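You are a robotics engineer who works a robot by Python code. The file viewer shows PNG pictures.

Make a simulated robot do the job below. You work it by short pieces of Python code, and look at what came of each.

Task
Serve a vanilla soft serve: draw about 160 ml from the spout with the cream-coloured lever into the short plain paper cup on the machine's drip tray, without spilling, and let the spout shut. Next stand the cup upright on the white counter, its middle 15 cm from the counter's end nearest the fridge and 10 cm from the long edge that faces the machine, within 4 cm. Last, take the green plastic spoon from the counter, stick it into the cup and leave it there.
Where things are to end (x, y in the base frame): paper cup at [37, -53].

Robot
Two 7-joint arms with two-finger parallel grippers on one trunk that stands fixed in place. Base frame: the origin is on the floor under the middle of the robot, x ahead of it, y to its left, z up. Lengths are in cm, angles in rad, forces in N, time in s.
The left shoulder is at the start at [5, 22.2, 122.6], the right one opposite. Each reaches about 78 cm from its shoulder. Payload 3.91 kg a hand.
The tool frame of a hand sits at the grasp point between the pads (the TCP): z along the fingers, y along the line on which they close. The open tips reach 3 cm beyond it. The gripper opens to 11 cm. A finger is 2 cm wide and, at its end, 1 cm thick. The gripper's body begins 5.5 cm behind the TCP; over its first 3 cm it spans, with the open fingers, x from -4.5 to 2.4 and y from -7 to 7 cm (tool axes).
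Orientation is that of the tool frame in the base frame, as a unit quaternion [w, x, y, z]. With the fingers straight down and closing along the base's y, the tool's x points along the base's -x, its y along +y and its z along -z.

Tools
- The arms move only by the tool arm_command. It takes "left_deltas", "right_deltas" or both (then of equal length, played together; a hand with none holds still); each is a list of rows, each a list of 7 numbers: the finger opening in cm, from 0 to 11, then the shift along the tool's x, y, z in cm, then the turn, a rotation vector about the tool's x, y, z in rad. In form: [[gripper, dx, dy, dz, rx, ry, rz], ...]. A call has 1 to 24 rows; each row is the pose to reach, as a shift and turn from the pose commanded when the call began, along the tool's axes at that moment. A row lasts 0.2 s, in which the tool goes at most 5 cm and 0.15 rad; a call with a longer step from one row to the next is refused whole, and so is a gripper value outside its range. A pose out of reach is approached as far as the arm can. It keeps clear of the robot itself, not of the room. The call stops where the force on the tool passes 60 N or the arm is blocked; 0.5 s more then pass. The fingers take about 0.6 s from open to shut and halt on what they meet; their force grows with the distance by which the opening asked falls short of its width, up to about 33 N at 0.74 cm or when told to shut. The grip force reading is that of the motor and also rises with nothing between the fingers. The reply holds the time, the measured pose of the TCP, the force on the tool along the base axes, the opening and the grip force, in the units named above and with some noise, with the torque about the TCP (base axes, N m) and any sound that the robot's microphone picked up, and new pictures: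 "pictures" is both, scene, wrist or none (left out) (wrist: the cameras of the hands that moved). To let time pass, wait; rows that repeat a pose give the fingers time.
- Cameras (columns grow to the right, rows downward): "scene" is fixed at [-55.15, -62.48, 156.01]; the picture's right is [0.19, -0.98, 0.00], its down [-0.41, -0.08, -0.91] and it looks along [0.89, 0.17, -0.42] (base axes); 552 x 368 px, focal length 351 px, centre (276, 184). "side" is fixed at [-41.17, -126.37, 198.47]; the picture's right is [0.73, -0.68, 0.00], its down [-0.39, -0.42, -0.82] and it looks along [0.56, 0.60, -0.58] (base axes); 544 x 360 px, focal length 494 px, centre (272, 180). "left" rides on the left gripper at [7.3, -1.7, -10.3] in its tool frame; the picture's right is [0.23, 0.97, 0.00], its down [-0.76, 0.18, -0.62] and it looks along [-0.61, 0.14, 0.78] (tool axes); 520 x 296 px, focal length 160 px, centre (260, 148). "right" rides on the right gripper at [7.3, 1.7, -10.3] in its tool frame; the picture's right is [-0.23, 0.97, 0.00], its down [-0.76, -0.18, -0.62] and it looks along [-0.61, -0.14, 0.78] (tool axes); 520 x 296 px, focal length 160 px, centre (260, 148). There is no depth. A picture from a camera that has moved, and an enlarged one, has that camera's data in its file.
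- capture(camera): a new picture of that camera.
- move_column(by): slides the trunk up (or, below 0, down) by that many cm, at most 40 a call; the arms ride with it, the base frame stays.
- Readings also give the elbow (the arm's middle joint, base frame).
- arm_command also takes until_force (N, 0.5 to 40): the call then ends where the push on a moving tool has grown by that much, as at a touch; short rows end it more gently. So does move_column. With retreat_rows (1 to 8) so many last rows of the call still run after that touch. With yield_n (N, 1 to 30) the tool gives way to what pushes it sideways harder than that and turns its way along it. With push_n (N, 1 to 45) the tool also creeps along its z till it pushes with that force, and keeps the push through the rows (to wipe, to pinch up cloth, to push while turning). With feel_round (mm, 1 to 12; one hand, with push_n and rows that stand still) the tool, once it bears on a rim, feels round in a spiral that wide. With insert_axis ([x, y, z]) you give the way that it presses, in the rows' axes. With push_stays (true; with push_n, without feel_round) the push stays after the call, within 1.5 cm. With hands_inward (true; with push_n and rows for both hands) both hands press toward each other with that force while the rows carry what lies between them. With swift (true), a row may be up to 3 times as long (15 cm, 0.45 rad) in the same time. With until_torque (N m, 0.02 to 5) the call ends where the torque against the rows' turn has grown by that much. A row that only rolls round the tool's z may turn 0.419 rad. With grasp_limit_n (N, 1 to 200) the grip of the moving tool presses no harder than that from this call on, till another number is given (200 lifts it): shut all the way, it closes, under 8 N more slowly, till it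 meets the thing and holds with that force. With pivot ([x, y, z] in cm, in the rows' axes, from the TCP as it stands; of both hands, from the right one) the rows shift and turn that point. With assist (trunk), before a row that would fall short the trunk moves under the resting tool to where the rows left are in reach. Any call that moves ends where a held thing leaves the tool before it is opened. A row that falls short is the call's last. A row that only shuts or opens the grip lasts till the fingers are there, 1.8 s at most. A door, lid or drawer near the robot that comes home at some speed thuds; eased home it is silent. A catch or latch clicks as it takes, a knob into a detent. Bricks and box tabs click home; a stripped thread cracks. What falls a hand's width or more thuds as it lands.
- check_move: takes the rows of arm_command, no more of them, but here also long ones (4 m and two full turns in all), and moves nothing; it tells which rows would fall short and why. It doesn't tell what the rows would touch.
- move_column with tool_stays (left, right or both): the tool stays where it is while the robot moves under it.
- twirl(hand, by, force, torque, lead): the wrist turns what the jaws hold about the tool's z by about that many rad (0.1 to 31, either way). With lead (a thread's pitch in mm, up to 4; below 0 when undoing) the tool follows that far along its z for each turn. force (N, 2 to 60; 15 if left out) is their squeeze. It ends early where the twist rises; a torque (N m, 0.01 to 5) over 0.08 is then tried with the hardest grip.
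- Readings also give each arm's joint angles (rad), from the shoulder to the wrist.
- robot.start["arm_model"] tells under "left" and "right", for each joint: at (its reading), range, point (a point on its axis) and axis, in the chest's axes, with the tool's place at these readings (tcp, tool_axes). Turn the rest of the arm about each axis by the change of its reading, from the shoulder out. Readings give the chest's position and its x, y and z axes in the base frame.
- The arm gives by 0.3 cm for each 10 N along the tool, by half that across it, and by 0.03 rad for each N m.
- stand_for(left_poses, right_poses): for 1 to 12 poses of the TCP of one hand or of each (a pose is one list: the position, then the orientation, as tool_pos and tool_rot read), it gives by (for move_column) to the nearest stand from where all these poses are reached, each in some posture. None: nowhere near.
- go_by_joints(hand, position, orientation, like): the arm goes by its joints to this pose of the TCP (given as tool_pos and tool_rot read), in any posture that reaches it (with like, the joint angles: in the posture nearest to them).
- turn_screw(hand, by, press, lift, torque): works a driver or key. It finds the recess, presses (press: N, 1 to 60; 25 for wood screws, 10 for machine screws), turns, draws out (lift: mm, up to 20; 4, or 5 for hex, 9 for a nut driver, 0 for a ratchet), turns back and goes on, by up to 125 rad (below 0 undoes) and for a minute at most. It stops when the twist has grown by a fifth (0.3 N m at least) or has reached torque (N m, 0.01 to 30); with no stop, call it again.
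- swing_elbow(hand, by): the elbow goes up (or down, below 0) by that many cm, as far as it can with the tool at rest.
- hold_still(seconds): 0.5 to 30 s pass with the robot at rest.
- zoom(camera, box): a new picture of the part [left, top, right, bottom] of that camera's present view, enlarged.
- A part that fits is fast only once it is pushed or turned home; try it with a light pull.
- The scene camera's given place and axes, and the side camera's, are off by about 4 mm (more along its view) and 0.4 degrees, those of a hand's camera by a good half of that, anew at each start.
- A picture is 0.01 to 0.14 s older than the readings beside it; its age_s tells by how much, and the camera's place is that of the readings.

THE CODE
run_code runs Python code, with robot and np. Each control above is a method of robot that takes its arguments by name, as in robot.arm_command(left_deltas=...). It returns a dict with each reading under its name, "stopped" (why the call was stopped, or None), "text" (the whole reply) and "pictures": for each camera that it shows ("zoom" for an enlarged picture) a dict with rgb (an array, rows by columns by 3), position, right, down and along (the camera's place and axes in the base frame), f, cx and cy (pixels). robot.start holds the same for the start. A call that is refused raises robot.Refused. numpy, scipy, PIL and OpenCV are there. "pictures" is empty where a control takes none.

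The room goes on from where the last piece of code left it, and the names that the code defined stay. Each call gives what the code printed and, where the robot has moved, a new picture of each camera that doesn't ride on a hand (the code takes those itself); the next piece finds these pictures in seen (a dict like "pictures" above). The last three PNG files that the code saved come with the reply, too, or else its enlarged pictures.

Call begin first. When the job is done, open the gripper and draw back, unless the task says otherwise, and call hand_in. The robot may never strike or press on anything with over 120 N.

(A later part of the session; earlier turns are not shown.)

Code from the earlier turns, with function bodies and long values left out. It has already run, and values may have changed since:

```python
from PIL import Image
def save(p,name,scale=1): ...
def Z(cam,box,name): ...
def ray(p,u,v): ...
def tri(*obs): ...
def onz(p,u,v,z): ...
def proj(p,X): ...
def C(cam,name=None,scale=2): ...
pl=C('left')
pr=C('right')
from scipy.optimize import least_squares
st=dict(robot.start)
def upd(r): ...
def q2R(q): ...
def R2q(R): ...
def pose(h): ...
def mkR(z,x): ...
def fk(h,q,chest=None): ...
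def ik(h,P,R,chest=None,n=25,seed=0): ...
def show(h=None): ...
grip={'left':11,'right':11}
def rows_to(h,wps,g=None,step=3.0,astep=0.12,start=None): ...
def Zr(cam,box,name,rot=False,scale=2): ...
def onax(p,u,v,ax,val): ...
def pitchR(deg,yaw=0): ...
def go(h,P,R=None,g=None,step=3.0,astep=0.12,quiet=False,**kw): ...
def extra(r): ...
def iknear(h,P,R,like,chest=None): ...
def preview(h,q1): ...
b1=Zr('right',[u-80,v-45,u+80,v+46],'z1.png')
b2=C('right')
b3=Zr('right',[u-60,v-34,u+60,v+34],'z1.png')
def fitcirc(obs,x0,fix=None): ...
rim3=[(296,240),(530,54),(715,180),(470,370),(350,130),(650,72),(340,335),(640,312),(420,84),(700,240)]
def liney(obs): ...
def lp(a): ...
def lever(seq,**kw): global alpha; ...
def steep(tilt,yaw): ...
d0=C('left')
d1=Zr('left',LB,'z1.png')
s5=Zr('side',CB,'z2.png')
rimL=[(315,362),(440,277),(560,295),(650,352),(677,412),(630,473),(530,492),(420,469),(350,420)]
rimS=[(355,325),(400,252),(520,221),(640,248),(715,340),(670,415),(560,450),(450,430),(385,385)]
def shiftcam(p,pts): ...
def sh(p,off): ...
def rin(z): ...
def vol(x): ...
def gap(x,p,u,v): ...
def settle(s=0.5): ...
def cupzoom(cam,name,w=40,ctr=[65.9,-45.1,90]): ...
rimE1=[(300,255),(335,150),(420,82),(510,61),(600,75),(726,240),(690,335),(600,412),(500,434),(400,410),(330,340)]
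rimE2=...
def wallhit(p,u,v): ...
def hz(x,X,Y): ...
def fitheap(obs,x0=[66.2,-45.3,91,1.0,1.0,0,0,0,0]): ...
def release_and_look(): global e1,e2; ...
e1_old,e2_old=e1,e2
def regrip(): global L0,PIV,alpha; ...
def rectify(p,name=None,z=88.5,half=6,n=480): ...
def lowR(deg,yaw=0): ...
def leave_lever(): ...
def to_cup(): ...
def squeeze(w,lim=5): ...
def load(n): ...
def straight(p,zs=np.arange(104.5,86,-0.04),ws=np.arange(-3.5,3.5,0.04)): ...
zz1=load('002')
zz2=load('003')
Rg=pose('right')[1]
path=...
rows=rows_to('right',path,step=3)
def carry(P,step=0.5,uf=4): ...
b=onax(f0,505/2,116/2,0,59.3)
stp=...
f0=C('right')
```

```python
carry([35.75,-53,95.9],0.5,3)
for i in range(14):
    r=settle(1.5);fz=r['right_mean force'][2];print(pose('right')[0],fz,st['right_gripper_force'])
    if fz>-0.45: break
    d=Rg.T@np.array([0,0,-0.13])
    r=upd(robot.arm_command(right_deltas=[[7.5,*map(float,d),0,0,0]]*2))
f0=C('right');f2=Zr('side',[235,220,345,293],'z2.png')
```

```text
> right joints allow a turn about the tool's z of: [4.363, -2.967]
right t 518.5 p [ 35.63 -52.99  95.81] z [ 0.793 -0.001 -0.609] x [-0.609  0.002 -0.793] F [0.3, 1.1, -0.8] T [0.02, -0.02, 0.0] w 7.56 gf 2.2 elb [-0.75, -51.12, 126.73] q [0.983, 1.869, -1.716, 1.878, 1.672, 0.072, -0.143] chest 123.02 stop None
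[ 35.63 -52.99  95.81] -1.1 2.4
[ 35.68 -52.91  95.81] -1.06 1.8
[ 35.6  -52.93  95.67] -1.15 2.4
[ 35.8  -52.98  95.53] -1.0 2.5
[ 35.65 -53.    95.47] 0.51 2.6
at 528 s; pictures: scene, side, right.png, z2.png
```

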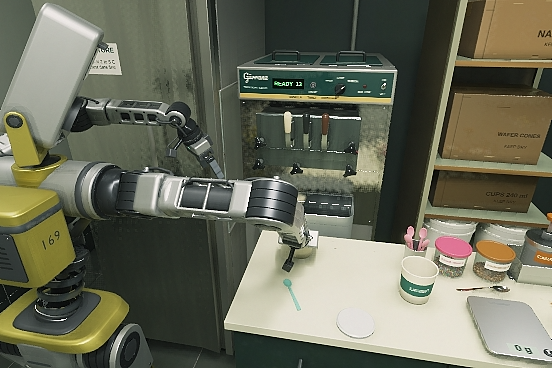

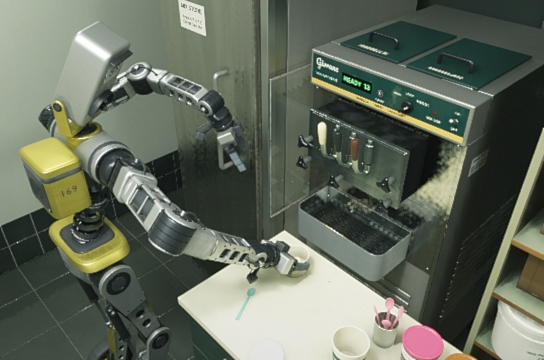

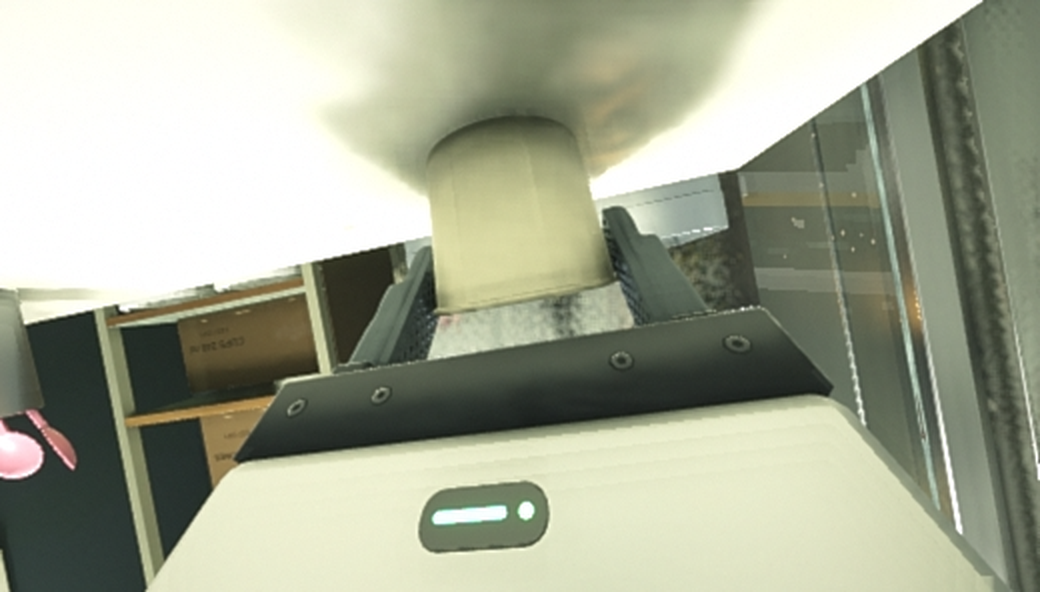

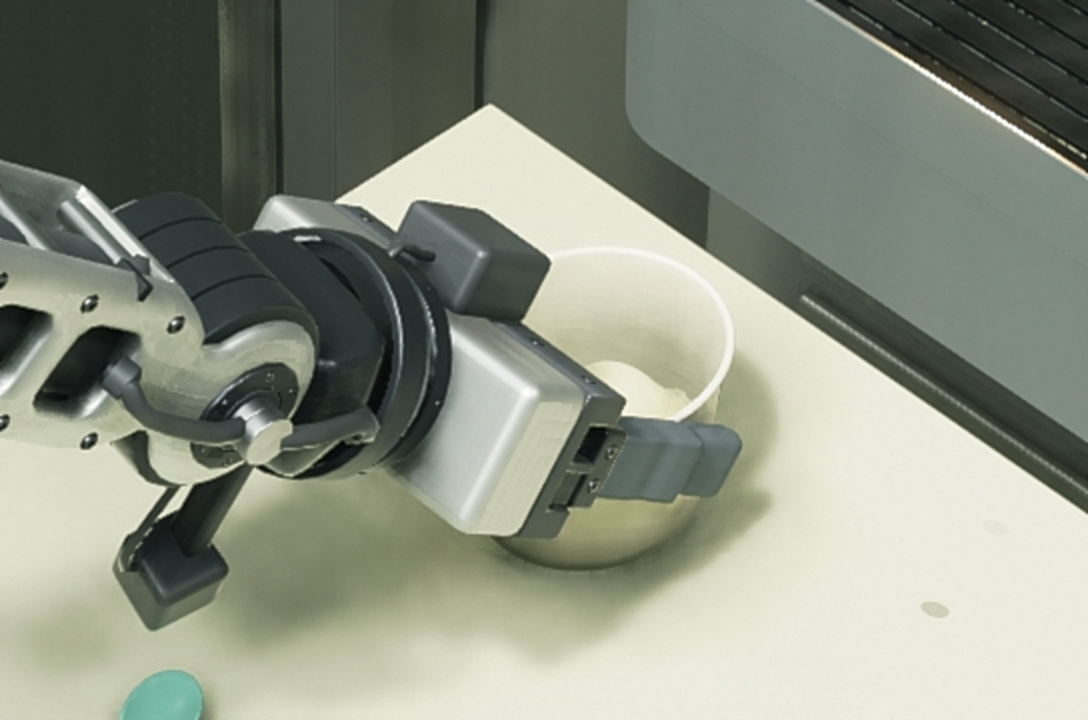

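```python
r=upd(robot.arm_command(right_deltas=[[8.2,0,0,0,0,0,0],[9,0,0,0,0,0,0],[10,0,0,0,0,0,0],[11,0,0,0,0,0,0],[11,0,0,0,0,0,0]]));grip['right']=11;settle();show('right')
p=pose('right')[0]
go('right',p+[-2,0,7],Rg,step=1.0)
go('right',[33,-53,110],lowR(55),step=2);settle()
g0=C('right');f2=Zr('side',[225,220,335,330],'z2.png');g1=cupzoom('right','z1.png',45,[37,-53,94])
```

```text
right t 530.4 p [ 35.64 -52.98  95.46] z [ 0.793  0.001 -0.609] x [-0.609  0.003 -0.793] F [-1.2, -0.1, 0.2] T [0.01, 0.06, 0.02] w 10.97 gf 0.1 elb [-0.86, -51.39, 126.55] q [0.976, 1.859, -1.723, 1.868, 1.676, 0.087, -0.147] chest 123.02 stop None
right t 532.4 p [ 33.76 -52.89 102.43] z [ 0.793  0.002 -0.609] x [-0.609  0.001 -0.793] F [-0.4, 1.0, -0.9] T [-0.05, -0.02, 0.02] w 10.97 gf 0.1 elb [-1.66, -49.44, 134.03] q [0.588, 2.079, -1.354, 2.007, 1.248, 0.145, 0.433] chest 123.3 stop None
  > right joints allow a turn about the tool's z of: [2.618, -5.934]
right t 533.7 p [ 32.97 -53.04 109.92] z [ 0.574  0.    -0.819] x [-0.819  0.    -0.574] F [-0.2, -0.4, -0.4] T [0.01, -0.04, 0.04] w 10.97 gf 0.1 elb [7.86, -39.98, 147.04] q [-0.073, 2.566, -0.956, 1.991, 0.738, 0.421, 1.405] chest 123.0 stop None
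  > right joints allow a turn about the tool's z of: [1.571, -5.934]
at 534 s; pictures: scene, side, right.png, z2.png, z1.png
```

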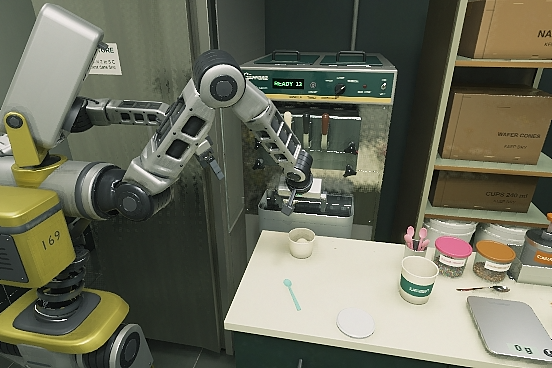

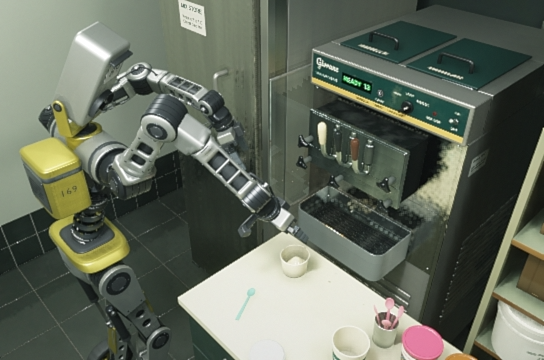

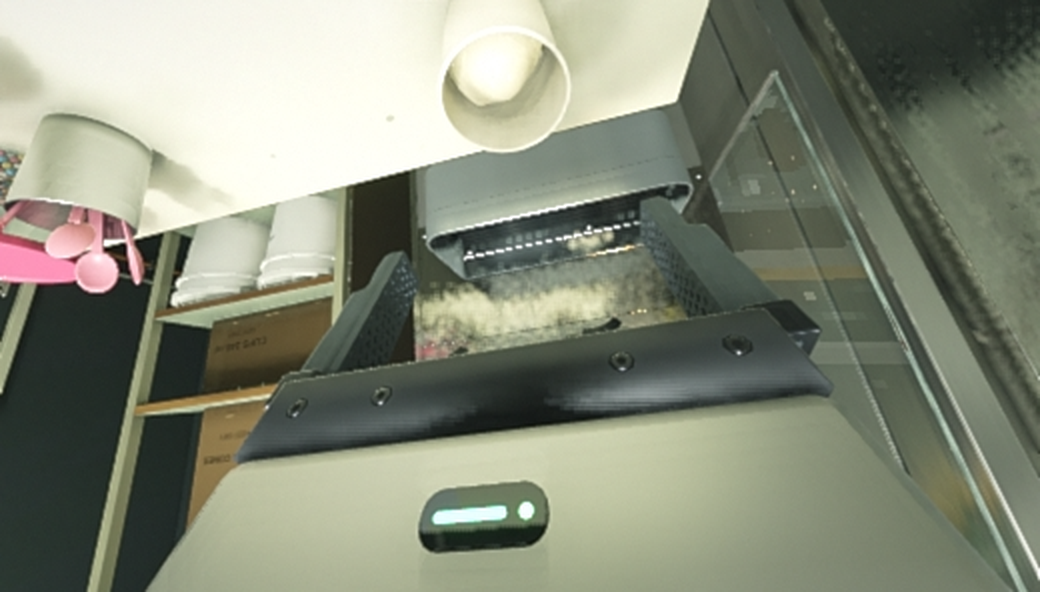

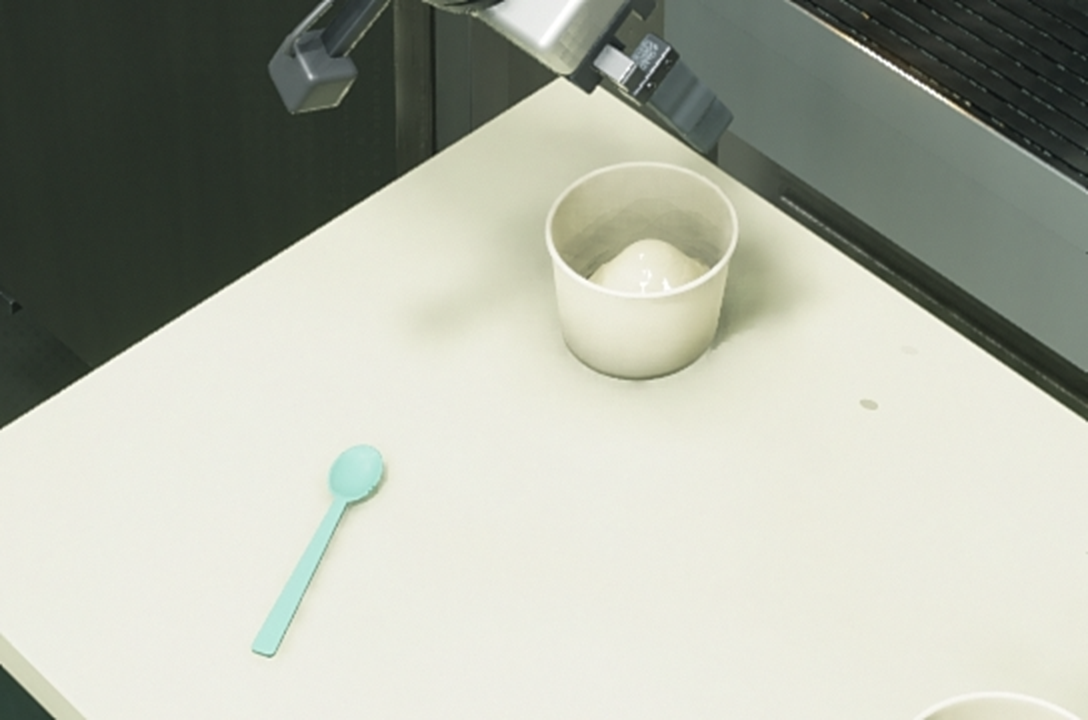

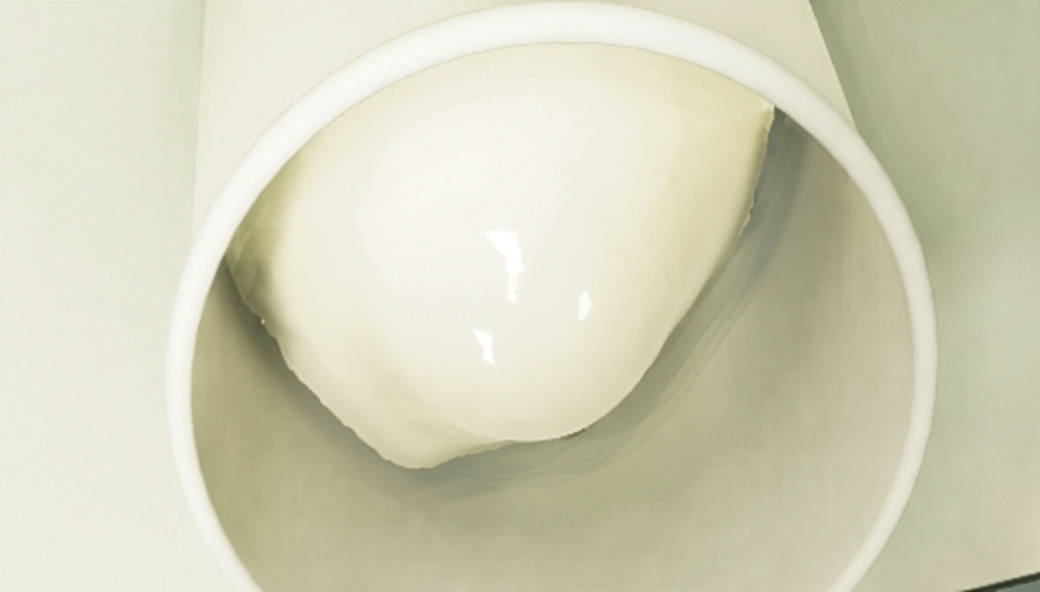

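```python
f3=Zr('scene',[255,265,345,325],'z3.png')
print('side: tip',onz(f2,371/2,447/2,90.5),'end',onz(f2,263/2,654/2,90.2),'neck',onz(f2,341/2,502/2,90.3))
def downR(yaw): return steep(0,yaw)
for nm,P,R in [('grasp cam near',[13.5,-54.7,93],downR(26)),('grasp cam far',[13.5,-54.7,93],downR(206)),('ins top',[39.5,-53,100],pitchR(28)),('ins low',[39.5,-53,100],lowR(28)),('topview',[39.3,-54.7,102],lowR(112))]:
    print(nm)
    for s in ik('right',np.array(P,float),R,n=16)[:6]: print('  ',s)
```

```text
side: tip [ 21.99 -50.85  90.5 ] end [ 11.44 -56.1   90.2 ] neck [ 19.08 -52.2   90.3 ]
grasp cam near
   (np.float64(0.49), [2.47, 0.76, 2.05, 1.99, 0.96, 0.37, 0.55], [18.0, -44.0, 138.0])
   (np.float64(0.3), [1.61, 2.26, -1.97, 1.99, -1.75, 1.25, 2.45], [-12.0, -46.0, 121.0])
   (np.float64(0.27), [-0.43, 2.3, -1.13, 1.99, 0.36, 0.26, 1.05], [13.0, -46.0, 139.0])
   (np.float64(0.25), [-0.49, 2.32, -1.12, 1.99, 0.55, 0.27, 0.89], [15.0, -45.0, 139.0])
   (np.float64(0.08), [-0.66, 0.55, 1.09, 1.99, 0.9, -1.93, -0.99], [-9.0, -39.0, 103.0])
   (np.float64(0.07), [-0.42, 2.3, -1.14, 1.99, -2.79, -0.25, -2.08], [13.0, -46.0, 139.0])
grasp cam far
   (np.float64(0.43), [0.69, 2.14, -1.59, 1.99, -1.4, 0.69, -0.69], [-4.0, -48.0, 134.0])
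   (np.float64(0.41), [1.06, 2.16, -1.76, 1.99, -1.54, 0.89, -0.66], [-8.0, -48.0, 130.0])
   (np.float64(0.36), [-0.05, 2.2, -1.26, 1.99, -0.74, 0.31, -1.12], [6.0, -47.0, 139.0])
   (np.float64(0.36), [-0.09, 2.21, -1.24, 1.99, 2.48, -0.29, 1.95], [7.0, -47.0, 139.0])
   (np.float64(0.33), [-0.22, 2.24, -1.2, 1.99, -0.33, 0.25, -1.48], [9.0, -47.0, 139.0])
   (np.float64(0.32), [-0.25, 2.25, -1.18, 1.99, -0.22, 0.24, -1.58], [10.0, -47.0, 139.0])
ins top
   (np.float64(0.65), [0.24, 1.9, -1.1, 1.86, -1.43, -0.39, 0.0], [4.0, -51.0, 131.0])
   (np.float64(0.65), [-0.4, 0.65, 0.76, 1.86, -1.92, 0.88, -0.48], [-3.0, -41.0, 101.0])
   (np.float64(0.61), [0.05, 0.3, 0.97, 1.86, 0.95, -1.37, 2.39], [8.0, -33.0, 95.0])
   (np.float64(0.57), [-0.02, 0.35, 0.93, 1.86, 1.0, -1.3, 2.43], [6.0, -34.0, 96.0])
   (np.float64(0.57), [-0.15, 1.99, -0.86, 1.86, -1.36, -0.56, 0.07], [8.0, -50.0, 134.0])
   (np.float64(0.5), [0.21, 0.21, 1.07, 1.86, -2.31, 1.51, -0.87], [12.0, -30.0, 95.0])
ins low
   (np.float64(0.65), [1.11, 1.85, -1.73, 1.86, 1.63, 0.12, -0.1], [-1.0, -51.0, 126.0])
   (np.float64(0.65), [0.49, 1.87, -1.27, 1.86, 1.69, 0.3, -0.03], [2.0, -51.0, 129.0])
   (np.float64(0.65), [-0.34, 0.6, 0.78, 1.86, 1.19, -0.95, -0.51], [-2.0, -40.0, 100.0])
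   (np.float64(0.62), [0.07, 0.29, 0.98, 1.86, 0.94, -1.38, -0.77], [8.0, -32.0, 95.0])
   (np.float64(0.29), [0.5, 0.09, 1.27, 1.86, 0.59, -1.72, -1.11], [20.0, -27.0, 97.0])
   (np.float64(0.29), [0.49, 0.09, 1.27, 1.86, 0.6, -1.72, -1.11], [19.0, -27.0, 97.0])
topview
   (np.float64(0.49), [1.66, 0.17, 1.84, 1.05, 0.99, 1.52, 2.0], [34.0, -29.0, 125.0])
   (np.float64(0.4), [1.57, 0.15, 1.7, 1.05, 1.15, 1.6, 1.96], [34.0, -29.0, 123.0])
   (np.float64(0.17), [-0.98, 2.34, 0.03, 1.05, -0.67, 1.39, 2.79], [23.0, -44.0, 133.0])
   (np.float64(0.14), [-1.01, 2.22, 0.27, 1.05, 2.24, -1.48, -0.26], [22.0, -46.0, 131.0])
   (np.float64(0.01), [1.18, 0.23, 1.07, 1.05, 1.84, 2.0, 1.93], [32.0, -31.0, 113.0])
   (np.float64(0.0), [2.04, 0.44, 2.57, 1.05, 0.09, 1.27, 2.41], [29.0, -36.0, 134.0])
at 534 s; pictures: z3.png
```

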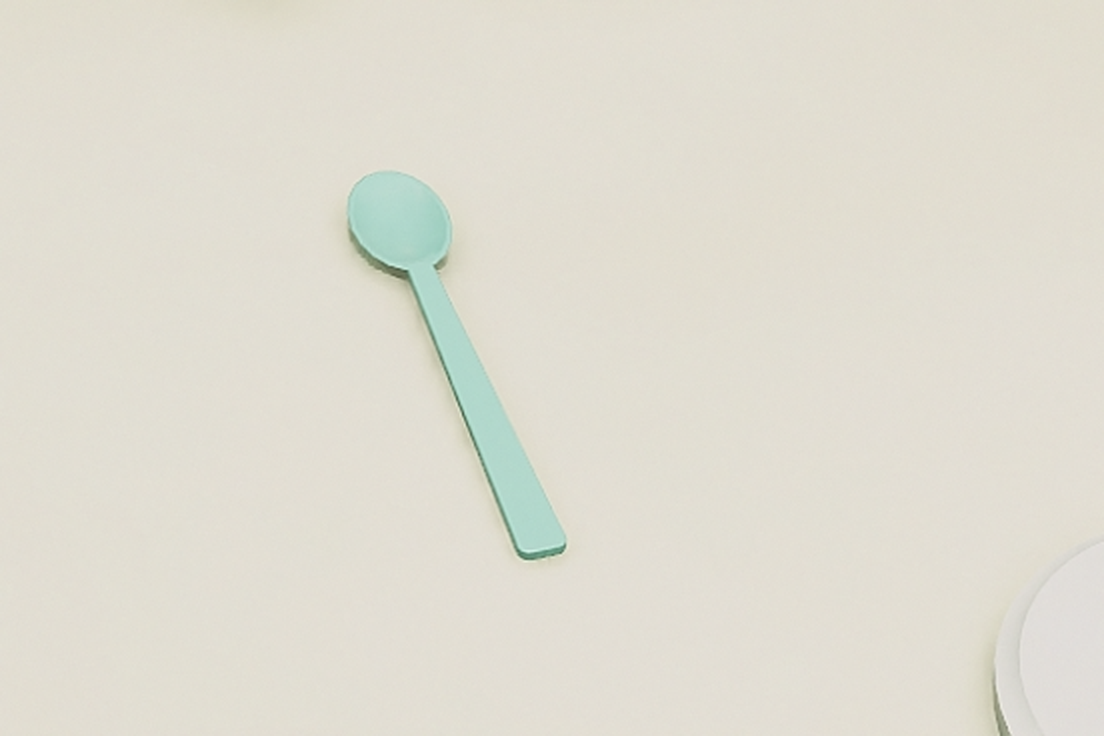

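```python
go('right',[33,-54,104],downR(0),step=2);settle()
h0=cupzoom('right','z1.png',50,[37,-53,94])
for sg in (1,-1):
    rows=rows_to('right',[([35,-54,104],downR(sg*80)),([37,-54,104],downR(sg*155))],astep=0.14);print(sg,len(rows),robot.check_move(right_deltas=rows)['text'])
```

```text
right t 535.8 p [ 33.13 -53.99 103.99] z [-0.002 -0.006 -1.   ] x [-1.     0.002  0.002] F [1.1, -0.7, -0.7] T [0.0, -0.05, -0.02] w 10.97 gf 0.2 elb [18.07, -39.48, 143.25] q [-0.515, 2.559, -0.656, 1.672, -0.129, 0.714, 2.396] chest 123.03 stop None
  > right joints allow a turn about the tool's z of: [0.524, -6.109]
1 20 every row is in reach
-1 20 right hand would fall short: row 5, 6, 7, 8, 9, 10, 11, 12, 13, 14, 15, 16, 17, 18, 19, 20 (row 5: joint 2, 7 at its end (1 is at the shoulder); short by 0.2 cm and 0.07 rad; another posture of the arm reaches the last pose; with assist the robot looks for a place from which the rows are in reach)
at 536 s; pictures: scene, side, z1.png
```

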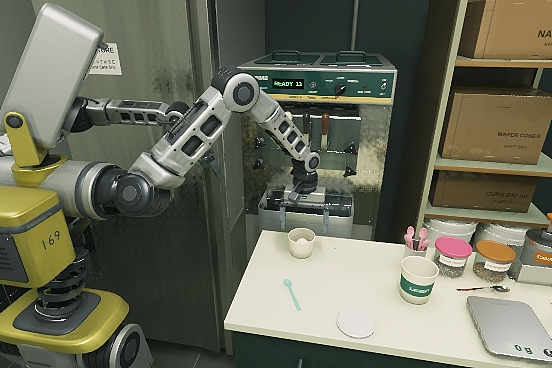

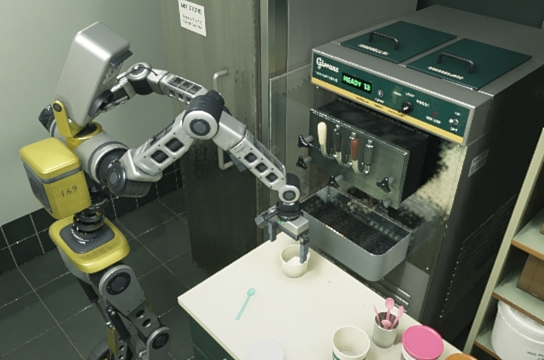

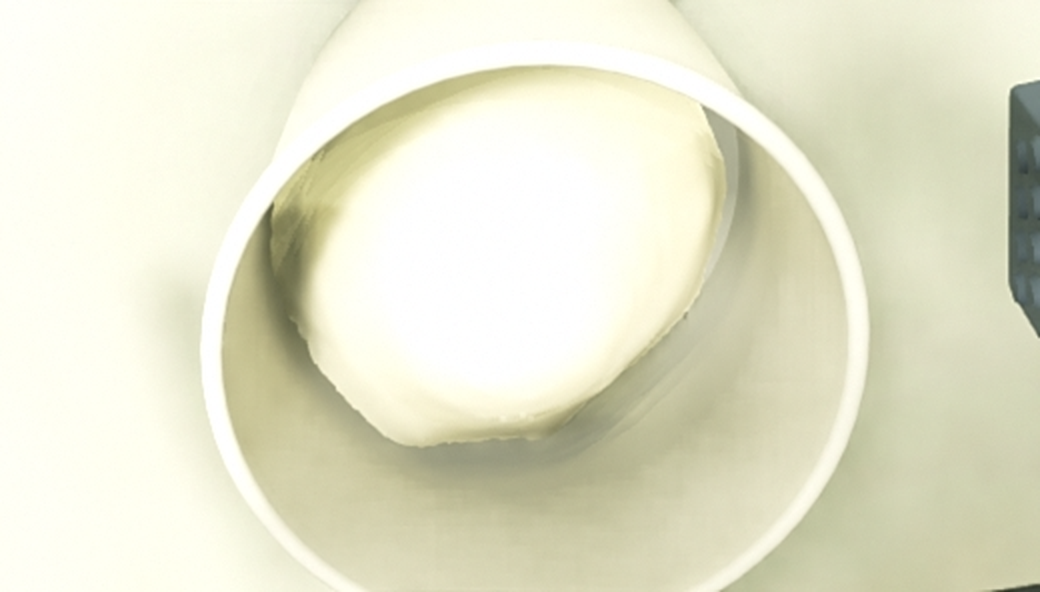

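```python
go('right',[36,-56,105],downR(85),step=2);settle(3)
h1=cupzoom('right','z1.png',55,[37,-53,94.5])
go('right',[39.5,-54,105],downR(165),step=2);settle(3)
h2=cupzoom('right','z2.png',55,[37,-53,94.5])
```

```text
right t 539.3 p [ 36.04 -56.03 105.04] z [ 0.001 -0.001 -1.   ] x [-0.083 -0.997  0.001] F [0.5, 0.2, 0.4] T [0.02, 0.03, -0.02] w 10.97 gf 0.1 elb [12.31, -46.94, 137.72] q [-0.342, 2.169, -0.323, 1.478, -0.827, 1.031, 1.353] chest 123.03 stop None
  > right joints allow a turn about the tool's z of: [2.094, -4.538]
right t 545.0 p [ 39.55 -53.99 105.02] z [-0.006 -0.001 -1.   ] x [ 0.967 -0.254 -0.006] F [0.2, 0.5, -0.1] T [0.02, 0.0, -0.02] w 10.97 gf 0.1 elb [13.16, -48.67, 134.14] q [-0.483, 2.047, 0.017, 1.422, -1.04, 1.178, 0.122] chest 123.03 stop None
  > right joints allow a turn about the tool's z of: [3.316, -3.142]
at 548 s; pictures: scene, side, z1.png, z2.png
```

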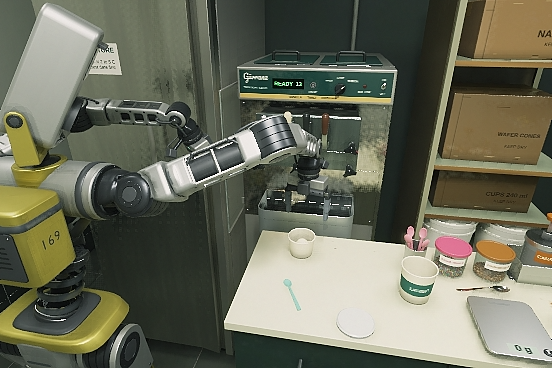

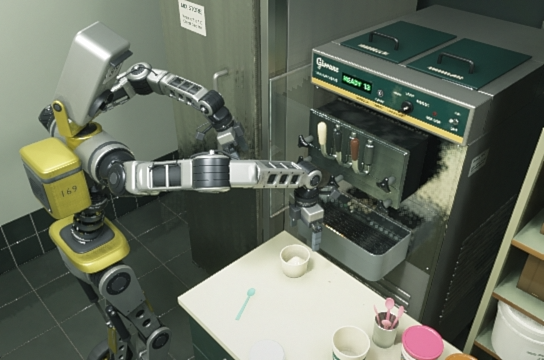

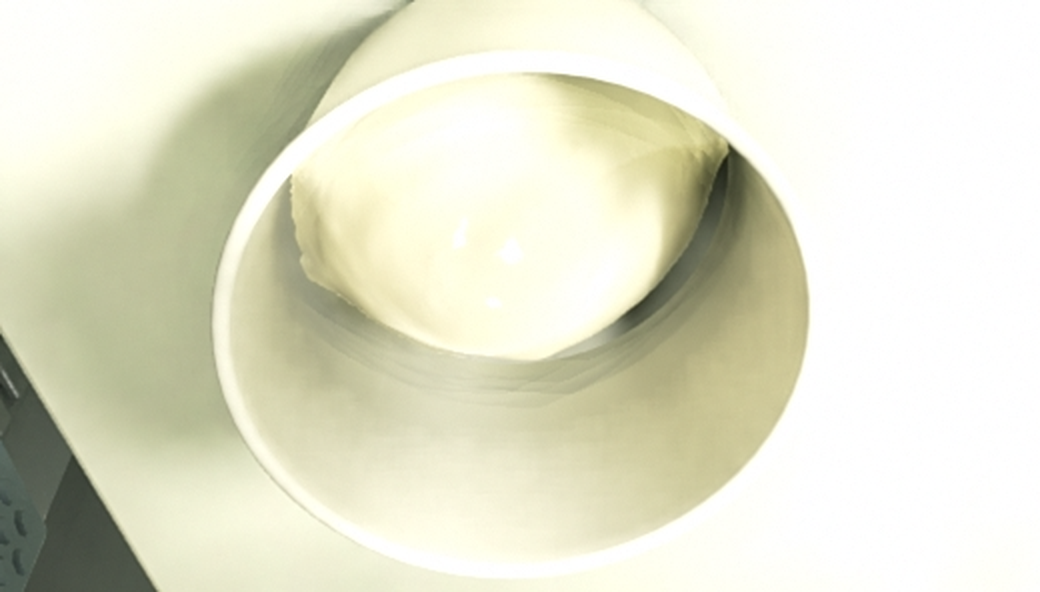

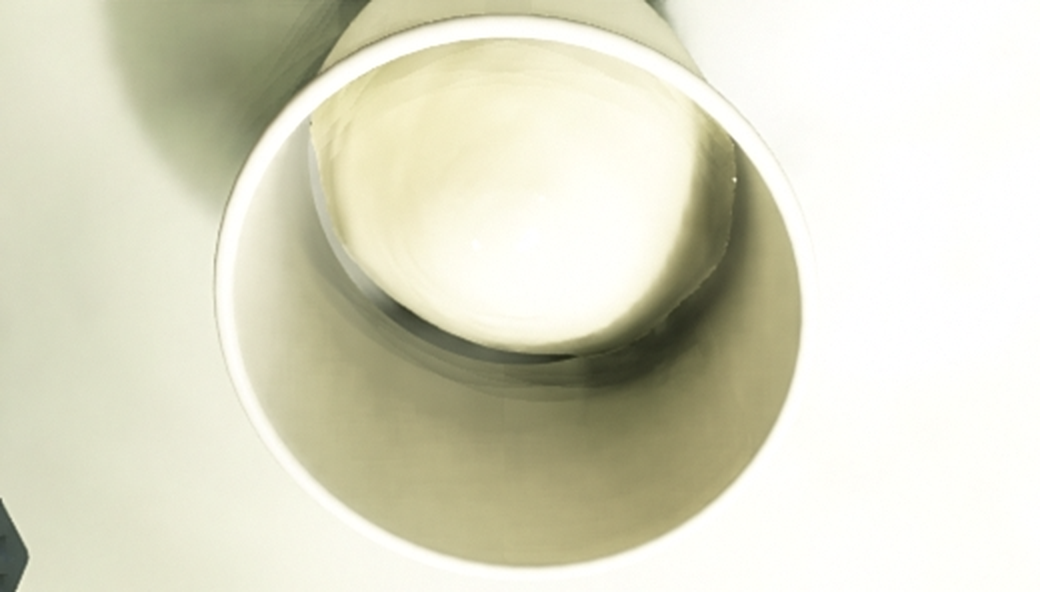

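```python
r0=[(201,350),(240,210),(350,100),(550,43),(720,85),(830,190),(869,335),(830,480),(720,590),(330,590),(240,490)]
r1=[(212,320),(245,200),(350,100),(530,51),(680,100),(780,200),(809,310),(780,430),(680,525),(520,578),(370,545),(260,445)]
r2=[(215,290),(245,165),(330,70),(510,14),(680,60),(780,170),(818,310),(770,465),(660,555),(520,582),(380,545),(270,440)]
print('h1+h2',fitcirc([(h1,r1,2,1),(h2,r2,2,1)],[37,-53,96,4.5]))
print('all',fitcirc([(h0,r0,2,1),(h1,r1,2,1),(h2,r2,2,1)],[37,-53,96,4.5]))
for p,rr in ((h0,r0),(h1,r1),(h2,r2)): print(fitcirc([(p,rr,2,1)],[37,-53,96,4.5],{2:96.1}))
def enh(p,name,g=3.5):
    im=np.asarray(p['rgb']).astype(float)/255;im=im**g;Image.fromarray((255*im).astype(np.uint8)).resize((1040,592),Image.LANCZOS).save(name)
enh(h0,'z1.png');enh(h1,'z2.png');enh(h2,'z3.png',2)
```

```text
h1+h2 (array([ 37.12, -53.02,  95.97,   4.28]), 0.103)
all (array([ 37.13, -52.99,  95.96,   4.31]), 0.1)
(array([ 37.07, -52.95,  96.1 ,   4.31]), 0.072)
(array([ 37.09, -53.08,  96.1 ,   4.2 ]), 0.044)
(array([ 37.19, -53.07,  96.1 ,   4.31]), 0.113)
at 548 s; pictures: z1.png, z2.png, z3.png
```

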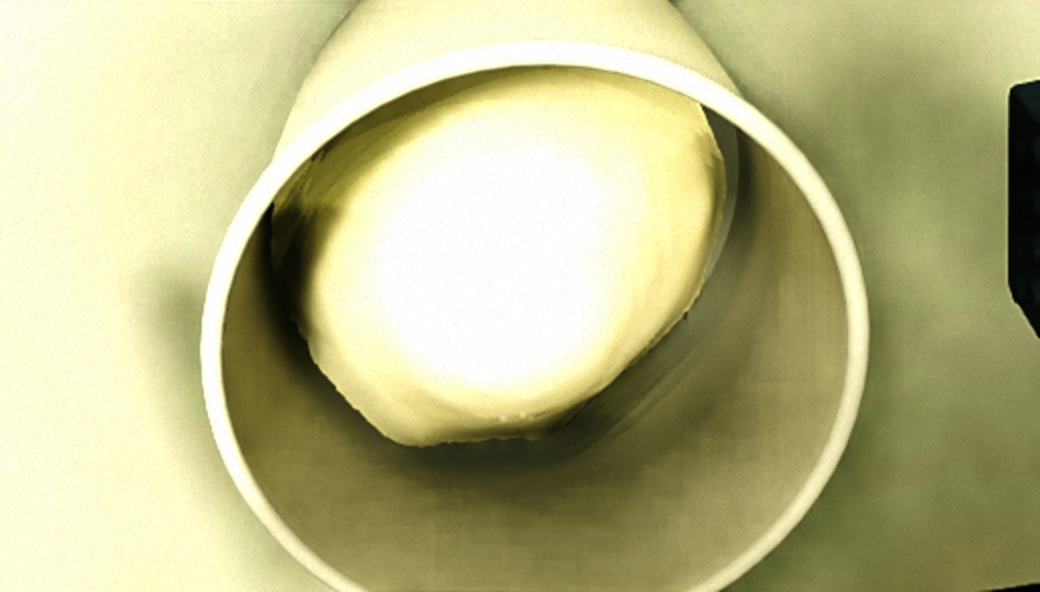

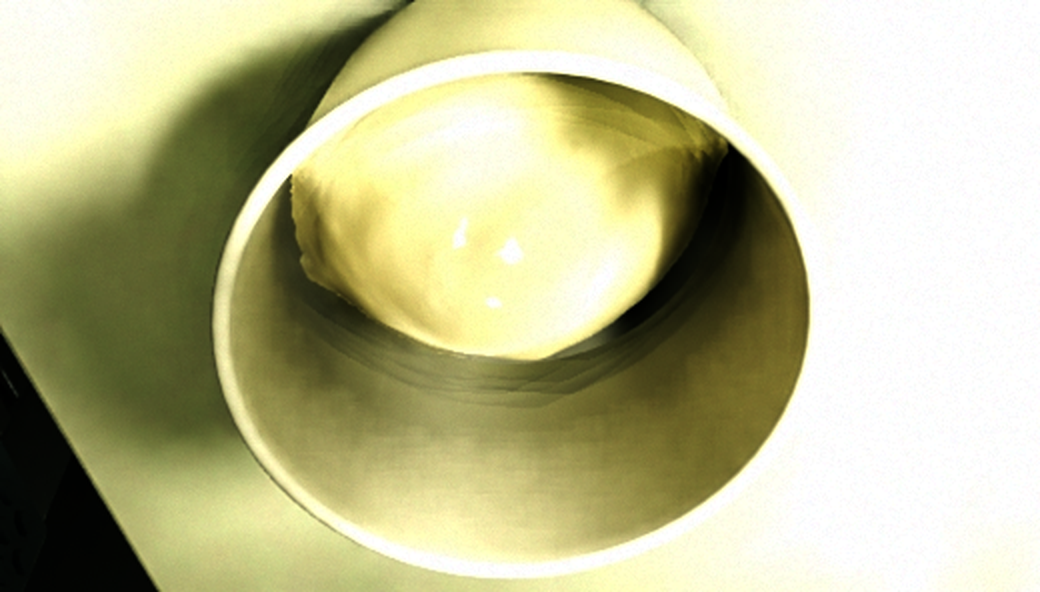

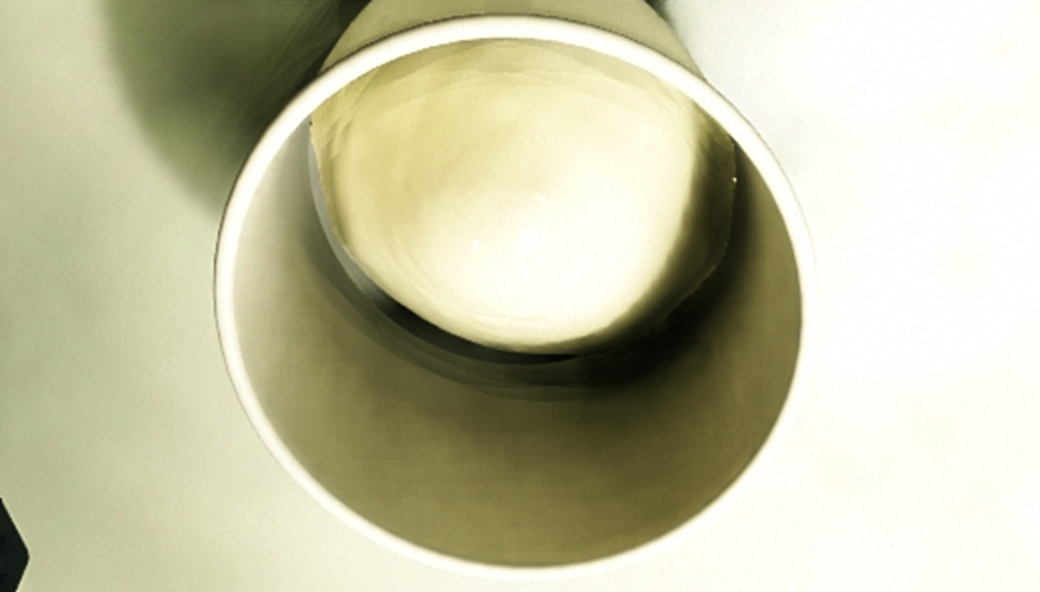

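```python
def fitell(p,pts,z):
    Q=np.array([onz(p,u/2,v/2,z)[:2] for u,v in pts])
    s=least_squares(lambda x:(np.hypot((Q[:,0]-x[0])/x[2],(Q[:,1]-x[1])/x[3])-1)*4.4,[37,-53,4.4,4.4]);return s.x.round(2),round(float(np.std(s.fun)),3)
for p,rr in ((h0,r0),(h1,r1),(h2,r2)): print(fitell(p,rr,96.0))
print('tray-time',fitell(e2_old,rimE2,92.8),fitell(b3,rim3,92.8))
settle(30)
h3=cupzoom('right','z2.png',55,[37,-53,94.5]);enh(h3,'z3.png',2)
```

```text
(array([ 37.17, -52.96,   4.47,   4.24]), 0.016)
(array([ 37.11, -53.03,   4.25,   4.2 ]), 0.043)
(array([ 37.14, -53.05,   4.49,   4.17]), 0.031)
tray-time (array([-7.5199999e+05, -4.5620000e+01,  7.5205619e+05,  6.9846100e+03]), 0.0) (array([-7.5226331e+05, -4.4660000e+01,  7.5231941e+05,  5.5728800e+03]), 0.0)
at 578 s; pictures: scene, side, z2.png, z3.png
```

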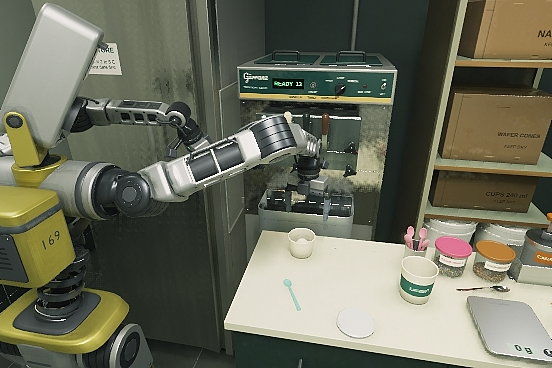

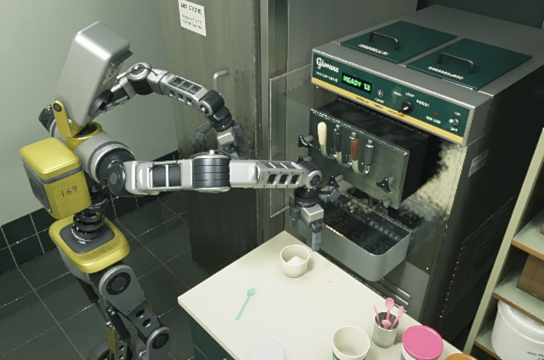

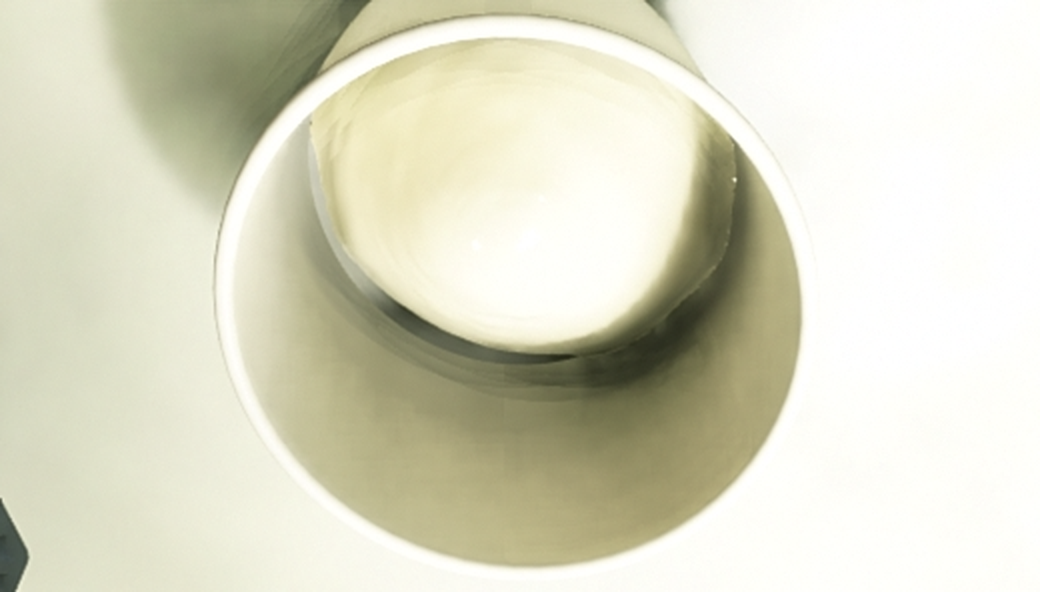

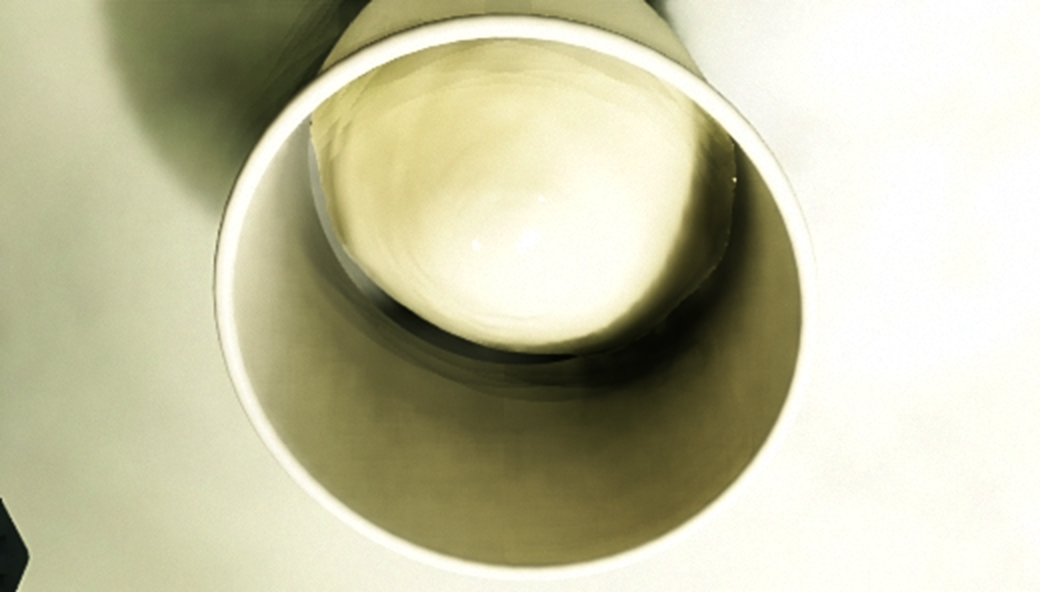

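```python
RO=4.49
def cupframe(p,pts,sy,c0):
    def f(x):
        Q=np.array([onz_(p,u/2,v/2,x[2]) for u,v in pts]);return np.hypot(Q[:,0]-x[0],(Q[:,1]-x[1])/sy)-RO
    s=least_squares(f,c0);return s.x,np.std(s.fun)
def onz_(p,u,v,z):
    o,d=ray(p,u,v);return o+d*(z-o[2])/d[2]
rg1=[(166,390),(200,240),(300,95),(430,22),(570,1),(720,35),(850,130),(920,260),(938,360),(910,490),(220,545)]
V={}
for nm,p,pts,sy,c0 in [('h0',h0,r0,.94,[37,-53,96]),('h1',h1,r1,.94,[37,-53,96]),('h2',h2,r2,.935,[37,-53,96]),('g1',g1,rg1,.94,[37,-53,96]),
   ('e1',e1_old,rimE1,1,[66,-45,93]),('e2',e2_old,rimE2,1,[66,-45,93]),('s5',s5,rimS,1,[66,-45,93]),('d1',d1,rimL,1,[66,-45,93]),('b3',b3,rim3,1,[66,-45,93])]:
    c,e=cupframe(p,pts,sy,c0);V[nm]=(p,c,sy);print(nm,c.round(2),round(e,3))
def cray(nm,u,v):
    p,c,sy=V[nm];o,d=ray(p,u/2,v/2);S_=np.array([1,1/sy,1]);return (o-c)*S_,d*S_
fl=[('b3',q) for q in [(410,340),(450,292),(520,258),(580,254),(650,273)]]+[('h2',q) for q in [(308,150),(320,225),(370,300),(450,350),(530,364),(577,358)]]+[('h0',q) for q in [(737,150),(733,220),(705,280)]]+[('h1',q) for q in [(555,357),(600,350)]]
def f(x,fl):
    out=[]
    for nm,q in fl:
        o,d=cray(nm,*q);X=o+d*(x[0]-o[2])/d[2];out.append(np.hypot(X[0],X[1])-x[1])
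    return out
for sub in (fl,fl[:5],fl[5:]):
    s=least_squares(f,[-5.6,3.7],args=(sub,));print('floor',s.x.round(2),np.round(s.fun,2))
```

```text
h0 [ 37.16 -52.96  96.03] 0.02
h1 [ 37.22 -52.71  95.4 ] 0.089
h2 [ 37.11 -53.04  95.94] 0.032
g1 [ 37.3  -52.8   95.86] 0.036
e1 [ 65.91 -45.    92.72] 0.044
e2 [ 65.93 -45.12  92.86] 0.032
s5 [ 64.17 -45.83  93.57] 0.06
d1 [ 65.2  -44.67  93.55] 0.092
b3 [ 65.53 -45.09  92.83] 0.044
floor [-5.62  3.72] [-0.02  0.02  0.03 -0.03  0.04  0.01  0.05  0.   -0.06 -0.07 -0.05 -0.02
  0.01 -0.04 -0.01  0.15]
floor [-5.62  3.73] [-0.03  0.01  0.02 -0.04  0.03]
floor [-5.66  3.74] [ 0.    0.04  0.   -0.06 -0.06 -0.05 -0.03  0.01 -0.03 -0.    0.16]
at 578 s; pictures: none, as the robot has not moved
```

```python
OUT={'h0':[(272,215),(275,275),(300,330),(330,380),(390,438),(420,447),(480,440),(545,435),(600,392),(650,350),(690,308),(712,255),(724,190),(715,135)],
'h2':[(311,135),(325,200),(355,260),(400,305),(460,340),(530,353),(590,355),(650,333),(715,268),(733,220),(736,160)],
'h1':[(292,185),(297,240),(305,275),(350,305),(400,335),(470,354),(535,360),(590,337),(650,295),(695,228),(722,165)],
'g1':[(228,262),(280,350),(340,415),(410,467),(470,452),(520,440),(580,430),(640,378),(700,292),(748,220),(772,120)],
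'e1':[(375,345),(392,280),(440,222),(490,195),(560,183),(660,235),(690,300)],
'e2':[(383,360),(403,297),(440,255),(470,217),(500,197),(560,182),(615,171),(660,195),(705,258)],
's5':[(447,413),(480,389),(510,367),(543,360),(575,367),(605,390),(640,418)],
'd1':[(430,320),(465,343),(500,362),(530,367),(560,357),(595,332)]}
D=5.63;RF=3.73;RT=4.26
def hh(x,X,Y):
    dx=X-x[0];dy=Y-x[1];r=np.hypot(dx,dy);t=np.arctan2(dy,dx)
    m=1+x[6]*np.cos(t)+x[7]*np.sin(t)+x[8]*np.cos(2*t)+x[9]*np.sin(2*t)+x[10]*np.cos(3*t)+x[11]*np.sin(3*t)+x[12]*np.cos(4*t)+x[13]*np.sin(4*t)
    r=r*m
    return x[2]-x[3]*(np.sqrt(r*r+x[4]**2)-abs(x[4]))-x[5]*(r/4)**4
RAYS=[]
for nm,pts in OUT.items():
    for q in pts:
        o,d=cray(nm,*q);zz=np.arange(0,-D,-0.01);P=o+d*((zz-o[2])/d[2])[:,None];m=np.hypot(P[:,0],P[:,1])<RF+(zz+D)*(RT-RF)/D+0.02
        if m.any(): RAYS.append((nm,P[m]+[0,0,D]))
def res(x,use):
    return [float((P[:,2]-hh(x,P[:,0],P[:,1])).min()) for nm,P in RAYS if nm in use]+list(0.6*np.array(x[6:]))+[0.05*x[5],0.03*(x[4]-1.5)]
def vol2(x):
    g=np.arange(-4.4,4.4,0.04);X,Y=np.meshgrid(g,g);r=np.hypot(X,Y);zl=np.maximum(0,(r-RF)*D/(RT-RF))
    return float((np.clip(hh(x,X,Y)-zl,0,None)*(r<RT)).sum()*0.0016)
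for use in (list(OUT),[k for k in OUT if k!='h1'],['h0','h2','g1','e1','e2','s5']):
    s=least_squares(res,[0.3,-0.3,4.1,1.3,1.5,0.1]+[0.01]*8,args=(use,),loss='soft_l1',f_scale=0.15)
    print(s.x.round(2),round(float(np.std(s.fun)),3),'V',round(vol2(s.x),1))
xs=s.x
g=np.arange(-3.5,3.6,1.0);X,Y=np.meshgrid(g,g,indexing='ij');print(np.where(np.hypot(X,Y)<4,np.clip(hh(xs,X,Y),0,None),0).round(1))
```

```text
[ 0.72  0.44  3.99  2.48  2.33 -1.77  0.07  0.44 -0.01  0.06 -0.04  0.01
  0.01 -0.03] 0.132 V 81.6
[ 0.68  0.29  4.08  1.53  1.45 -0.33  0.07  0.32  0.01  0.04  0.01  0.01
  0.01 -0.01] 0.112 V 87.7
[ 0.8   0.45  3.96  1.45  1.23 -0.37  0.1   0.38  0.01  0.05  0.01  0.01
  0.01 -0.01] 0.115 V 84.4
[[0.  0.  0.4 0.3 0.1 0.  0.  0. ]
 [0.  1.  1.3 1.4 1.1 0.6 0.  0. ]
 [1.1 1.7 2.2 2.4 2.2 1.6 0.6 0. ]
 [1.5 2.2 2.8 3.3 3.2 2.5 1.2 0. ]
 [1.7 2.5 3.2 3.7 3.9 3.  1.5 0. ]
 [1.7 2.5 3.1 3.6 3.6 2.6 1.1 0. ]
 [0.  2.1 2.6 2.7 2.4 1.5 0.3 0. ]
 [0.  0.  1.6 1.5 1.  0.3 0.  0. ]]
at 578 s; pictures: none, as the robot has not moved
```

```python
RS=downR(206.4)
rows=rows_to('right',[([28,-54,106],downR(185)),([16,-53.8,103],RS)],g=3.5,step=2);print(robot.check_move(right_deltas=rows)['text'])
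r=upd(robot.arm_command(right_deltas=rows));grip['right']=3.5;extra(r);settle();show('right')
k0=C('right');k1=cupzoom('right','z1.png',70,[16.5,-53.5,90.3])
```

```text
every row is in reach
  > right joints allow a turn about the tool's z of: [4.538, -2.269]
right t 582.1 p [ 15.93 -53.67 102.94] z [ 0.    -0.002 -1.   ] x [ 0.897  0.442 -0.   ] F [0.2, -0.2, -0.6] T [-0.02, -0.02, 0.0] w 5.18 gf 0.0 elb [-4.71, -44.88, 139.63] q [0.571, 2.342, -1.257, 2.07, -1.143, 0.878, -0.773] chest 123.03 stop None
at 583 s; pictures: scene, side, right.png, z1.png
```

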